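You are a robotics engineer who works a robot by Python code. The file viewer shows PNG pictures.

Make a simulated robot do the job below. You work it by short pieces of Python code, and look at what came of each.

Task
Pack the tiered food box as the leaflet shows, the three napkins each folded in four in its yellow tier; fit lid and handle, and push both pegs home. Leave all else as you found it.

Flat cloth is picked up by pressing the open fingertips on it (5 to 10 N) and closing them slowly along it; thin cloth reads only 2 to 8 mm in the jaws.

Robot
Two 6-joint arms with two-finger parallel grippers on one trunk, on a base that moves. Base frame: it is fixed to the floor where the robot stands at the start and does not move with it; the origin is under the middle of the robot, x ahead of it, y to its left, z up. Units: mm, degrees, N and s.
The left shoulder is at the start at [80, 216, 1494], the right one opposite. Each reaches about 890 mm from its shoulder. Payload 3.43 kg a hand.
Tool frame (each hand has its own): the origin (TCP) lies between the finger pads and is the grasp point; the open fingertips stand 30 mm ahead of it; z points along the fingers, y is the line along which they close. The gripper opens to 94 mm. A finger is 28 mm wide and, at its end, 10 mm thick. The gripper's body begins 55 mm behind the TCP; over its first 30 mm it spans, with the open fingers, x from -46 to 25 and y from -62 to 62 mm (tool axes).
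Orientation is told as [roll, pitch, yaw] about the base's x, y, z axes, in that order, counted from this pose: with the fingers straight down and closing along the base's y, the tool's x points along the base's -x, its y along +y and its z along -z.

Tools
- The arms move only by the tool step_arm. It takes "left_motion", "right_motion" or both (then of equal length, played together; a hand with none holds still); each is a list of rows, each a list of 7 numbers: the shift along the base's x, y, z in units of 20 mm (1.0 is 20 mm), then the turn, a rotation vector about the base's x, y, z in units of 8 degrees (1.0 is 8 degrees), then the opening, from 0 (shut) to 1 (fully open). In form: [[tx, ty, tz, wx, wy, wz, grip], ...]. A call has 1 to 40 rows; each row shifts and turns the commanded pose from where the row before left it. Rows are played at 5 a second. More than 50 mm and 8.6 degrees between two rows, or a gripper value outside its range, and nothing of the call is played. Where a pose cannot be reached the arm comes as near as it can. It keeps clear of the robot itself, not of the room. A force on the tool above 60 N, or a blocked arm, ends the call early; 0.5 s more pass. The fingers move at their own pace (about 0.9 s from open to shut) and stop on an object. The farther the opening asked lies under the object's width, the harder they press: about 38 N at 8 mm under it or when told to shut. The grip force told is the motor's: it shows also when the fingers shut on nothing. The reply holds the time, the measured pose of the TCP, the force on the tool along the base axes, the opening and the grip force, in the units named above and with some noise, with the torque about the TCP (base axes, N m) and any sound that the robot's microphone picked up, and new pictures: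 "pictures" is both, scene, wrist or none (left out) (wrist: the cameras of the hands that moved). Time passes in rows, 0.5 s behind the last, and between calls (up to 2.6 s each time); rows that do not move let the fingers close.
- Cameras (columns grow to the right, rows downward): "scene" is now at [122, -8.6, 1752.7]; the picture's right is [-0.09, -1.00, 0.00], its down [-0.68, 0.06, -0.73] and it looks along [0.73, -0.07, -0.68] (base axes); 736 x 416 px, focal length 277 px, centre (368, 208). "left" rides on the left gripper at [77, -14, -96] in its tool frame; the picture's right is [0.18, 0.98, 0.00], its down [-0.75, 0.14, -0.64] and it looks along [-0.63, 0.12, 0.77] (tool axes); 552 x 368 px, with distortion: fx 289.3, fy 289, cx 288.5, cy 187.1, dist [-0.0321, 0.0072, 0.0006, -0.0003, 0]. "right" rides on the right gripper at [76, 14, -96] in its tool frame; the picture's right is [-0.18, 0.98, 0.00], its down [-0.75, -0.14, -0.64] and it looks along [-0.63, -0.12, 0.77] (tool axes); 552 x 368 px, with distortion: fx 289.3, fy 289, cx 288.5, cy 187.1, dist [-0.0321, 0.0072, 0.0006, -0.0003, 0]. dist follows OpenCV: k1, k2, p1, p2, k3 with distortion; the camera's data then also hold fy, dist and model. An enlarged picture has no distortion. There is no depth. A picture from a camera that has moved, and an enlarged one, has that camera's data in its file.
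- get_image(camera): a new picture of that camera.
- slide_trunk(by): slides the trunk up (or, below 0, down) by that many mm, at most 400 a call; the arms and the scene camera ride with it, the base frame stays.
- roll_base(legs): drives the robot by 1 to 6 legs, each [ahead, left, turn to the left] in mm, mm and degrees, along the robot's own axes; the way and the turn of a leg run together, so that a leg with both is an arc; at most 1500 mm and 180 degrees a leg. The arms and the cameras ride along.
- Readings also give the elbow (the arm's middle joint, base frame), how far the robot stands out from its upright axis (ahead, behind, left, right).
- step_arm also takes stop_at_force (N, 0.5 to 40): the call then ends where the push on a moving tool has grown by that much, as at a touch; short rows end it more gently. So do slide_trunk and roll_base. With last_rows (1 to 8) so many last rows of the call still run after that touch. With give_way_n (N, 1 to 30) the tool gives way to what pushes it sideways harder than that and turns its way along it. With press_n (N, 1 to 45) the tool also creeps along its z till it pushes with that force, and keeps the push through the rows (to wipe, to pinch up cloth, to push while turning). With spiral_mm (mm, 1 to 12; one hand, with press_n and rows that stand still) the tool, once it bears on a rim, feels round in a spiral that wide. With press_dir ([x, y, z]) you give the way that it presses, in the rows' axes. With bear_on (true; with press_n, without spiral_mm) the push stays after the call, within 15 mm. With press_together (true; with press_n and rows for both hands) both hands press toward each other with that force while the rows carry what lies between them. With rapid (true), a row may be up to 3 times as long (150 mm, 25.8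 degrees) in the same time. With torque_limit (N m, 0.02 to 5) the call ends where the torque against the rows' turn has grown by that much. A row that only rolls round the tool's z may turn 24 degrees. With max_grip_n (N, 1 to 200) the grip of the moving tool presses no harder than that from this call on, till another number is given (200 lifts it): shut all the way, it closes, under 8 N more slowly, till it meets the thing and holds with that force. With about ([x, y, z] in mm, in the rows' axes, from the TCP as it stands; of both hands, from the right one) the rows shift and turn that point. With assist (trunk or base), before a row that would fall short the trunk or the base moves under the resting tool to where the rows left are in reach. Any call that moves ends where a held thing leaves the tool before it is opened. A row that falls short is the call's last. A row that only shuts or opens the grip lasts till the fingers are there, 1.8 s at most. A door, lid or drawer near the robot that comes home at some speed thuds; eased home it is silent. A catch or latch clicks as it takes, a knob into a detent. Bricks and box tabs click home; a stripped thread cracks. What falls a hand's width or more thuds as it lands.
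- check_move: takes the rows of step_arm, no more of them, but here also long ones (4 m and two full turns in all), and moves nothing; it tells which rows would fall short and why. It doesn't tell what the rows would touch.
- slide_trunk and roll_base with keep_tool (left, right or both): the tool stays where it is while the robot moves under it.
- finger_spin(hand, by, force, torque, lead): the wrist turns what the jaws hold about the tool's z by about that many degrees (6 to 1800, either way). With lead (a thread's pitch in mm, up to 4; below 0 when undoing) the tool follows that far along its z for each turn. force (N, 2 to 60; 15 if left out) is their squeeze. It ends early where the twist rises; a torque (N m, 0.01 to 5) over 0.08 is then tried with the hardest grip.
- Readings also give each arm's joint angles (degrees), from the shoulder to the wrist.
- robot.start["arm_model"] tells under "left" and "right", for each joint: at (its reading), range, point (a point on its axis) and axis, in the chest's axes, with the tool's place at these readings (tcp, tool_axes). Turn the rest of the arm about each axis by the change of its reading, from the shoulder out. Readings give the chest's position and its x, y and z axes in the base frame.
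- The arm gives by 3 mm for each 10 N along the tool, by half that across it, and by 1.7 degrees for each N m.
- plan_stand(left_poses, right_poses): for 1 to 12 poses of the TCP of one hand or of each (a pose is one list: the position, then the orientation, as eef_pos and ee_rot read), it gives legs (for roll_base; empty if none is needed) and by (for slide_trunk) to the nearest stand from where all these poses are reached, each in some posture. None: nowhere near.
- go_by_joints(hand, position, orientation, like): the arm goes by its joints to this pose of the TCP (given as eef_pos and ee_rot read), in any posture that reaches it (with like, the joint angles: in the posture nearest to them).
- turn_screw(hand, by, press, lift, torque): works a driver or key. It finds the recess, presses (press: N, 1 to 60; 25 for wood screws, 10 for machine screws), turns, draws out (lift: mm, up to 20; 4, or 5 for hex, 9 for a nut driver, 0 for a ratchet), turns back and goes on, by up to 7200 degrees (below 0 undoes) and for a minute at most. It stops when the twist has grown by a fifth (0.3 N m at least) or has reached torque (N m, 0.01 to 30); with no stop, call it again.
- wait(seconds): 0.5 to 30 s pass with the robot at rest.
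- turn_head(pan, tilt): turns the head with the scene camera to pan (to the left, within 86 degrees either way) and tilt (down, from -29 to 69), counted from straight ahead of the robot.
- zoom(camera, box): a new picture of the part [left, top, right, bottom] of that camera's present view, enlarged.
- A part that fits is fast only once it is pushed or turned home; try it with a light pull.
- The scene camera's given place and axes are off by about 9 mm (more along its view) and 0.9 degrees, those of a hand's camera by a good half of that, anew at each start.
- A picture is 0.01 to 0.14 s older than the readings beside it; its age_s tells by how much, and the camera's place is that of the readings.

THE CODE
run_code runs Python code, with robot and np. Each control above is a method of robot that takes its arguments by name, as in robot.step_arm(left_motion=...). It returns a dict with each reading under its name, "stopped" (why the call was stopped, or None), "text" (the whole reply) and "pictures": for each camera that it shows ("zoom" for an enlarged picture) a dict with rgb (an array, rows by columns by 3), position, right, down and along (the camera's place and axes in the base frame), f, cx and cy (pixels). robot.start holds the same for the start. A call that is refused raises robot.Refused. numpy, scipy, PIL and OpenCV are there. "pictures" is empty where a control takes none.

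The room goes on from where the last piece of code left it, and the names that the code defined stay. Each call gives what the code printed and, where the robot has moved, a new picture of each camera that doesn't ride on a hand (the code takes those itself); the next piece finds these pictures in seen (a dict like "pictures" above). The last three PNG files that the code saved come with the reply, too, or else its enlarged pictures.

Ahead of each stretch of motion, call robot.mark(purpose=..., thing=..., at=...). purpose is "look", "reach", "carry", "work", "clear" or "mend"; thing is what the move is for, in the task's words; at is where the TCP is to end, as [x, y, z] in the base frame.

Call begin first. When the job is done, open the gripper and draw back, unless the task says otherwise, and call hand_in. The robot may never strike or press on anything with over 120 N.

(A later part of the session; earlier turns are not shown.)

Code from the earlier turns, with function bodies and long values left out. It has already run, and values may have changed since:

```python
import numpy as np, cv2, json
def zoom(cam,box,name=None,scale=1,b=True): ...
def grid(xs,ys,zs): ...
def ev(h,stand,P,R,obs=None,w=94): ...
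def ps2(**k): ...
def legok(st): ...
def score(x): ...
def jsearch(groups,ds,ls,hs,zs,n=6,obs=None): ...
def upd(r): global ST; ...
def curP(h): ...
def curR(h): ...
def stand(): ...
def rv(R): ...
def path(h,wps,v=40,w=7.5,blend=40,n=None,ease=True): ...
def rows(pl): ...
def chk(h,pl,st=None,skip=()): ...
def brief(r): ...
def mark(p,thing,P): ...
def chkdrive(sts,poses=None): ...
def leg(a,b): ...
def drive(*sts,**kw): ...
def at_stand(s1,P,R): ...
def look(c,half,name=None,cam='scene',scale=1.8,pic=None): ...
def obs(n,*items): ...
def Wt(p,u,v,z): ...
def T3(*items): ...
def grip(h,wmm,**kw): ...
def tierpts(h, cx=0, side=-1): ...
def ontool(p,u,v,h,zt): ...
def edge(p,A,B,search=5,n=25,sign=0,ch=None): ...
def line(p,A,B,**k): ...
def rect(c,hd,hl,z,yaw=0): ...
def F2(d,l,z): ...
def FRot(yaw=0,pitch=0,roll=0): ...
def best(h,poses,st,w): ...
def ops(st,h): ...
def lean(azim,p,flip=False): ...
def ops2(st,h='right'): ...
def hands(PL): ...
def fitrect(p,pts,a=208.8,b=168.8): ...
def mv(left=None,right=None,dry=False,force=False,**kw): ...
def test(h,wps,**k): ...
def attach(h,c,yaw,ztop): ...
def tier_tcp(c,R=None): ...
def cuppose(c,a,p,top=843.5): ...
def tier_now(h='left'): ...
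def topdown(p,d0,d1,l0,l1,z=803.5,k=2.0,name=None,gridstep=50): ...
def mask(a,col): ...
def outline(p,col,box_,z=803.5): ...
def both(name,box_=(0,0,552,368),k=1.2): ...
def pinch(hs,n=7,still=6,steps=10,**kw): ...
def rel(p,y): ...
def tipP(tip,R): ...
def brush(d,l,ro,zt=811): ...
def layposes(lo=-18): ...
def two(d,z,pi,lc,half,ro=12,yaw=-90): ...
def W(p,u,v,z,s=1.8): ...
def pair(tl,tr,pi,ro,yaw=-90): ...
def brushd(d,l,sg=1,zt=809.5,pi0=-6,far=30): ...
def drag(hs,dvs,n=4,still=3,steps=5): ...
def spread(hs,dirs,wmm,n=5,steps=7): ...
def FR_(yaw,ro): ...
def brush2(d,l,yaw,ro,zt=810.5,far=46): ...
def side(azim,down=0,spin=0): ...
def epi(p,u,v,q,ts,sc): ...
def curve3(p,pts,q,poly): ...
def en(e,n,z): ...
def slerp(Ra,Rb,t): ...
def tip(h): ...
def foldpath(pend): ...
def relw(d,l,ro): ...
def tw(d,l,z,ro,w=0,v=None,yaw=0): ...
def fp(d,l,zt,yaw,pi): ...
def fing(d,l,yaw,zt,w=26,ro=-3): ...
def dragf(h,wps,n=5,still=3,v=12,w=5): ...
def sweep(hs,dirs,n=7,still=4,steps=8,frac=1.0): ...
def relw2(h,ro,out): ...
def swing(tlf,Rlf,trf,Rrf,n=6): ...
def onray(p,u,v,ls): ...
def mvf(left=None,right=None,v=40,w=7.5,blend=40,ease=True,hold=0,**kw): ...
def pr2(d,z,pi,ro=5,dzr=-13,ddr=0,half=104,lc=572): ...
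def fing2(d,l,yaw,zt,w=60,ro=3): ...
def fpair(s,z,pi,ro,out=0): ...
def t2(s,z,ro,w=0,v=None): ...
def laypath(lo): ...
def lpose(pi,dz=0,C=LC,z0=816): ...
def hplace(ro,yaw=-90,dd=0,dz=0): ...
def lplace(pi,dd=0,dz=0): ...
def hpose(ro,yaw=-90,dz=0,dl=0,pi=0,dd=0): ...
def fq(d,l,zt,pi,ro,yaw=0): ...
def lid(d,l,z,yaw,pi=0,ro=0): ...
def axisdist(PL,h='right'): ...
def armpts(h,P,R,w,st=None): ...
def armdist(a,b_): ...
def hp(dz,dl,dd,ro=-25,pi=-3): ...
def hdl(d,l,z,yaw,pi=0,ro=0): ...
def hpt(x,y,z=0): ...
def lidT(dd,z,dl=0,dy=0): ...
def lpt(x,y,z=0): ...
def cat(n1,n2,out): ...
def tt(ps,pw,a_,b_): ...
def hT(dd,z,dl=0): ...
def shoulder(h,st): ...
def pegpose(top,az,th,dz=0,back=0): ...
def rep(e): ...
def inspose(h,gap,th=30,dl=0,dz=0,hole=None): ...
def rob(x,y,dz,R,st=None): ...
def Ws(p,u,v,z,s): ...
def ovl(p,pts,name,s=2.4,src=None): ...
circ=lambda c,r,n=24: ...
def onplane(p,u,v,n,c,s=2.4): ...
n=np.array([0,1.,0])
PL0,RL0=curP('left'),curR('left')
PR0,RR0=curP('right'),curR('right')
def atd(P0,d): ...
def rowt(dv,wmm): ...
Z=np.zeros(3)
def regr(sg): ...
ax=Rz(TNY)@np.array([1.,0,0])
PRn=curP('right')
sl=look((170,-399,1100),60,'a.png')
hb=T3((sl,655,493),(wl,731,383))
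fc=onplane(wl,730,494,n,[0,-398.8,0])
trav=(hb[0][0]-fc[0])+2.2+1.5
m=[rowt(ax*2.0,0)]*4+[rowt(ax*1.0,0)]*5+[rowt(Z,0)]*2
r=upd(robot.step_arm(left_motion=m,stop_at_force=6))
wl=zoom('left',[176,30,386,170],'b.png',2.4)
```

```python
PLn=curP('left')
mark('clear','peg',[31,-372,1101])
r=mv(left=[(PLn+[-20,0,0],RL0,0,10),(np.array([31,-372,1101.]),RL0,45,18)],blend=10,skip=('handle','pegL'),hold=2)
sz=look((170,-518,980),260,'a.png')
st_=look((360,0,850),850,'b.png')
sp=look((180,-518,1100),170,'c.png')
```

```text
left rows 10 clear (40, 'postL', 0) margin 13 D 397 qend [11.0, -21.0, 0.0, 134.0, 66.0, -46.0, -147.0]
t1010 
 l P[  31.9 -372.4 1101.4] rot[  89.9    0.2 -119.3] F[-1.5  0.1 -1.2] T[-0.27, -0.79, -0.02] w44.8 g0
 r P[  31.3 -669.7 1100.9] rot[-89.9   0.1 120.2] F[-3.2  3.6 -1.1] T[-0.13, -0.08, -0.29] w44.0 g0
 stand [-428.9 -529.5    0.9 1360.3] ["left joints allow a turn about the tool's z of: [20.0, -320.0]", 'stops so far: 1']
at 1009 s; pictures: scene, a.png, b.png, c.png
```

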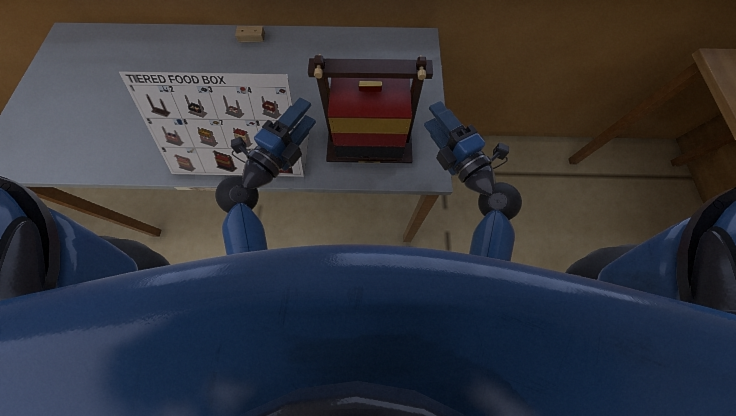

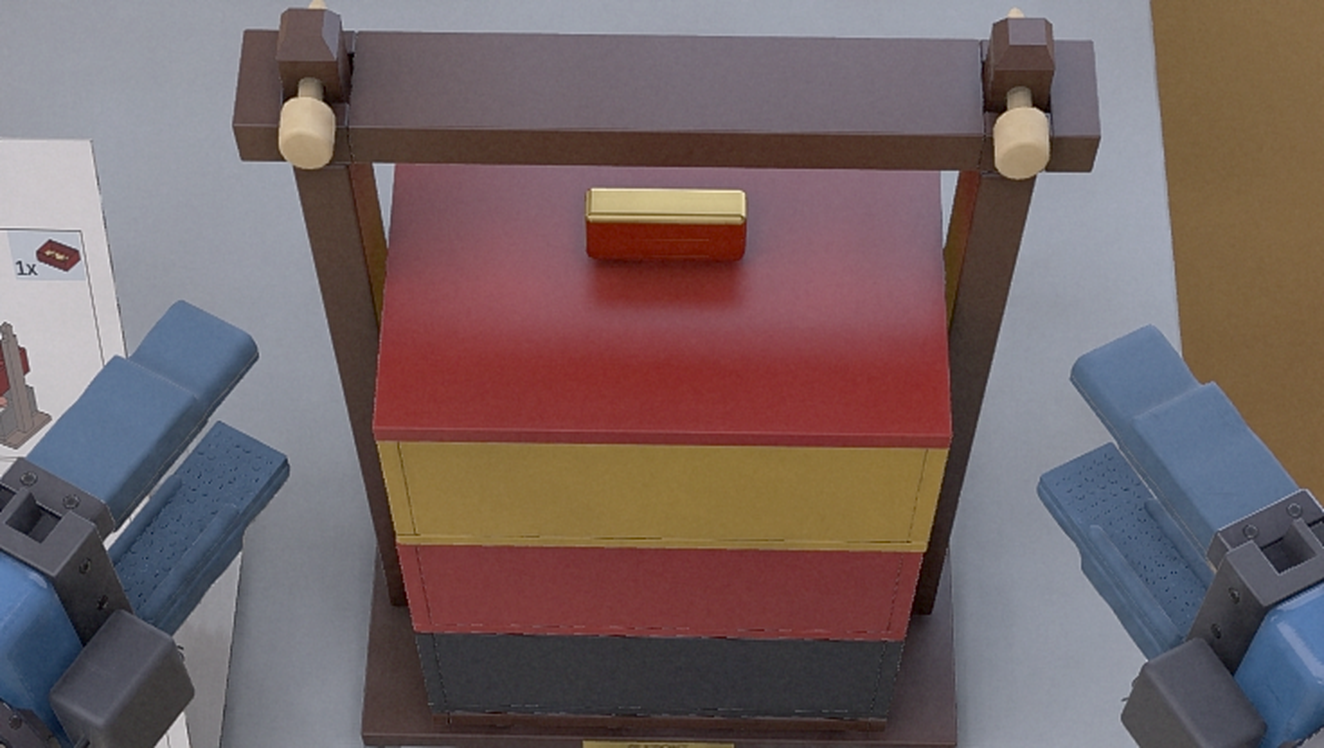

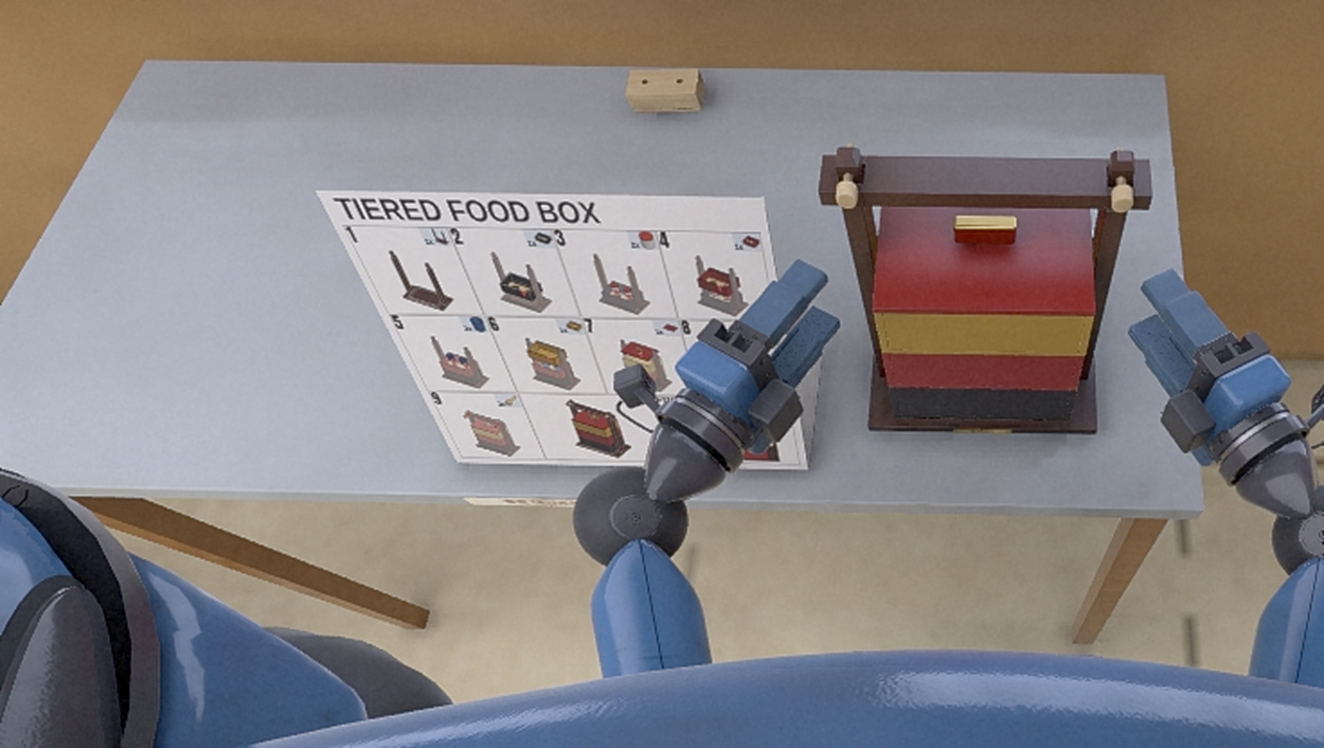

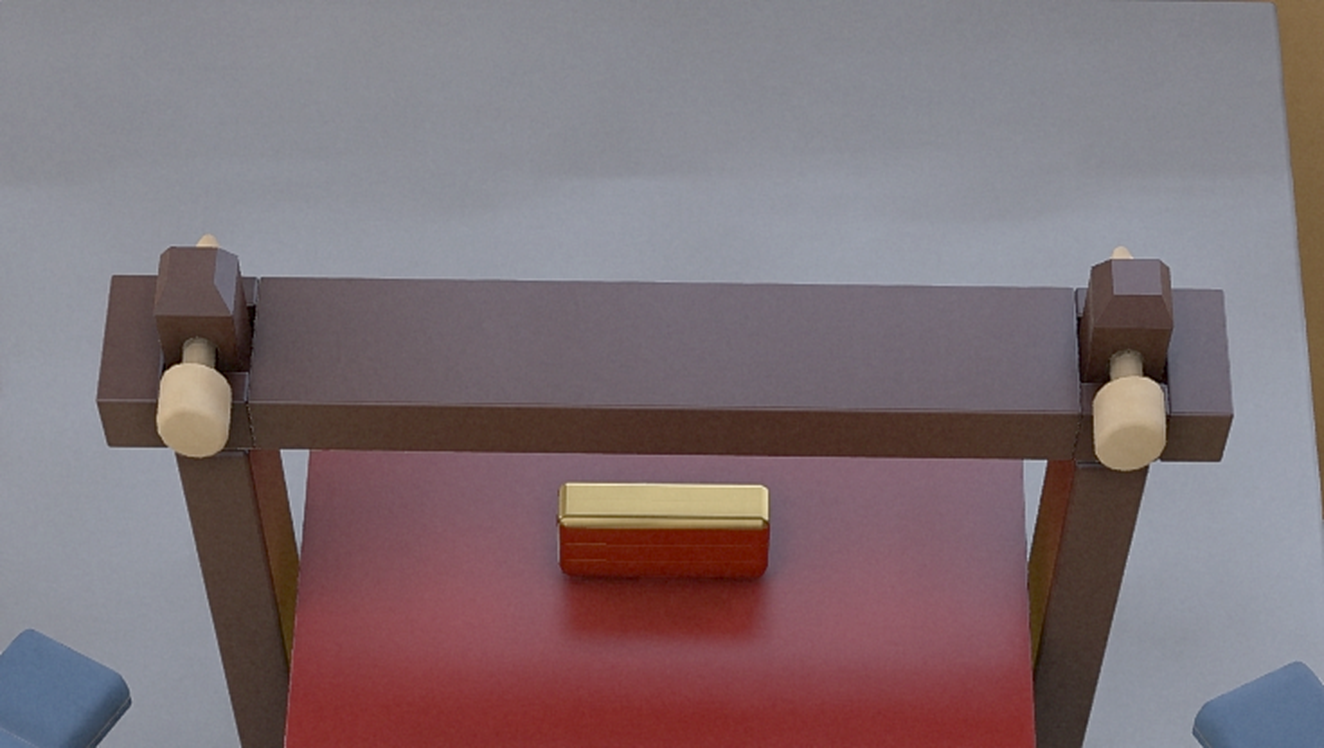

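```python
print('leaflet bottom corners',Wt(st_,457,462,806),Wt(st_,807,469,806))
print('block holes',Wt(st_,644,81,830.8),Wt(st_,679,81,830.8))
print('table corners',Wt(st_,146,60,802.6),Wt(st_,1164,75,802.6),Wt(st_,1202,510,802.6))
r=upd(robot.wait(seconds=5)); brief(r)
sp2=look((180,-518,1100),170,'a.png')
lab=look((0,-20,790),130,'b.png')
print('pic diff',np.abs(sp2['rgb'].astype(float)-sp['rgb']).mean())
```

```text
leaflet bottom corners [ 43.6 106.9 806. ] [  46.7 -311.4  806. ]
block holes [649.7 -13.1 830.8] [651.1 -63.7 830.8]
table corners [709.6 772.4 802.6] [ 721.2 -772.5  802.6] [   9.  -776.8  802.6]
t1014 
 l P[  31.9 -372.4 1101.3] rot[  89.9    0.2 -119.3] F[-1.6  0.1 -1.3] T[-0.28, -0.8, -0.01] w44.8 g0
 r P[  31.2 -669.6 1101. ] rot[-89.9   0.1 120.2] F[-3.3  3.6 -1.2] T[-0.14, -0.09, -0.3] w44.0 g0
 stand [-429.1 -529.6    0.9 1360.3] ['stops so far: 1']
pic diff 1.3365155988712374
at 1014 s; pictures: scene, a.png, b.png
```

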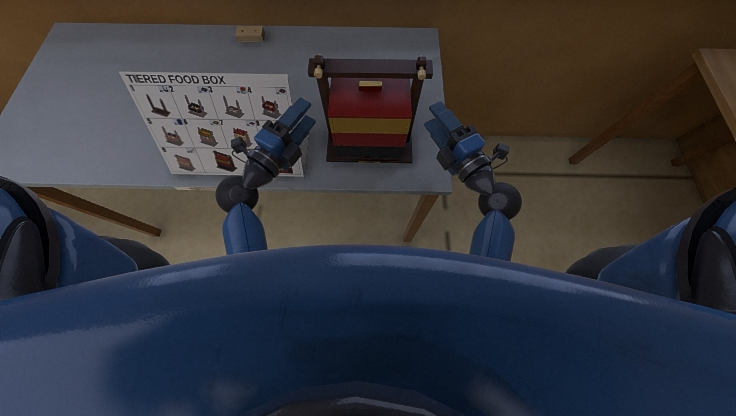

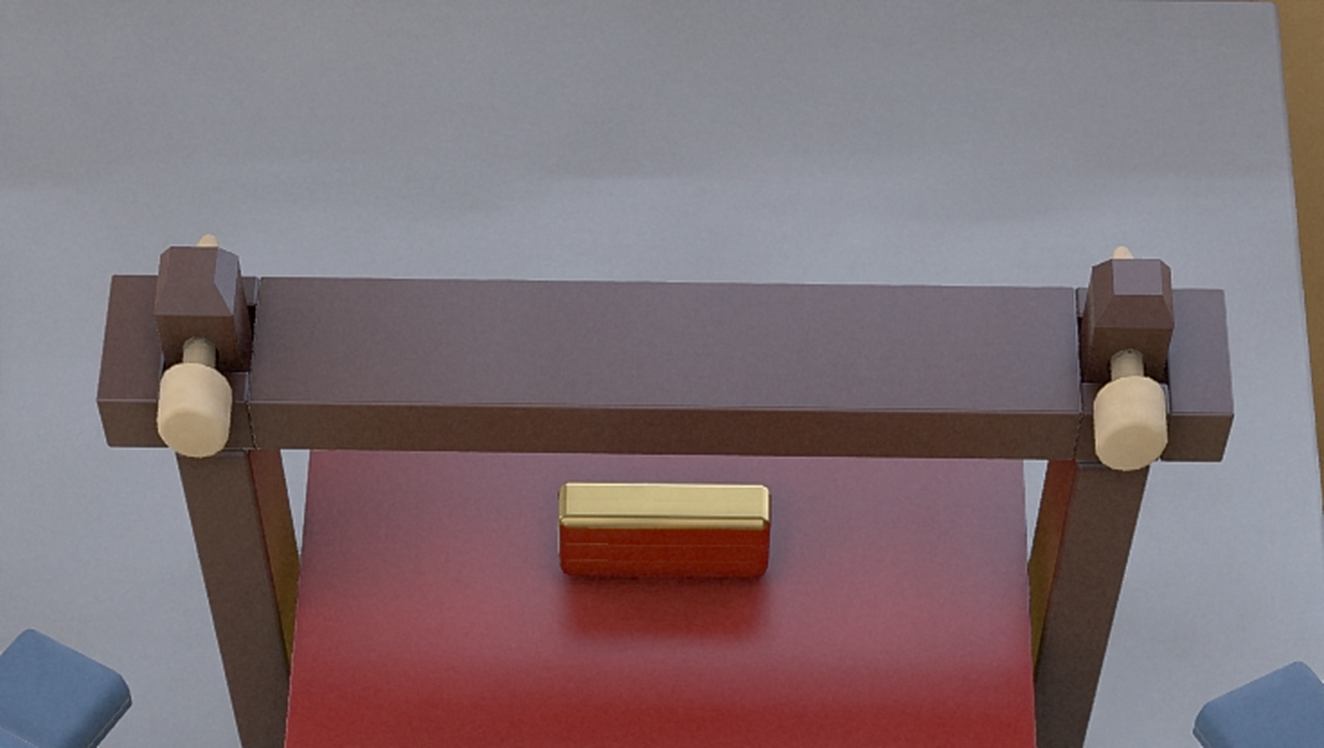

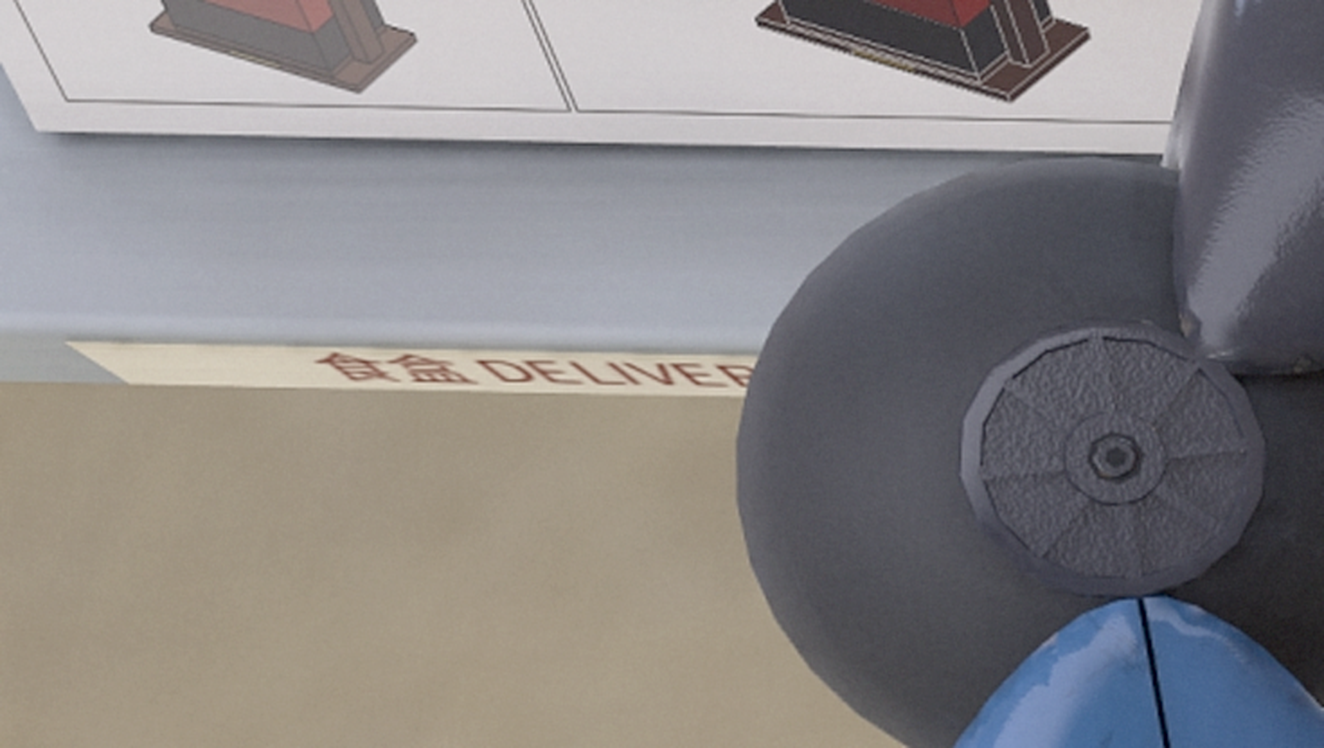

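Request:
hand_in()

```text
Handed in.
```

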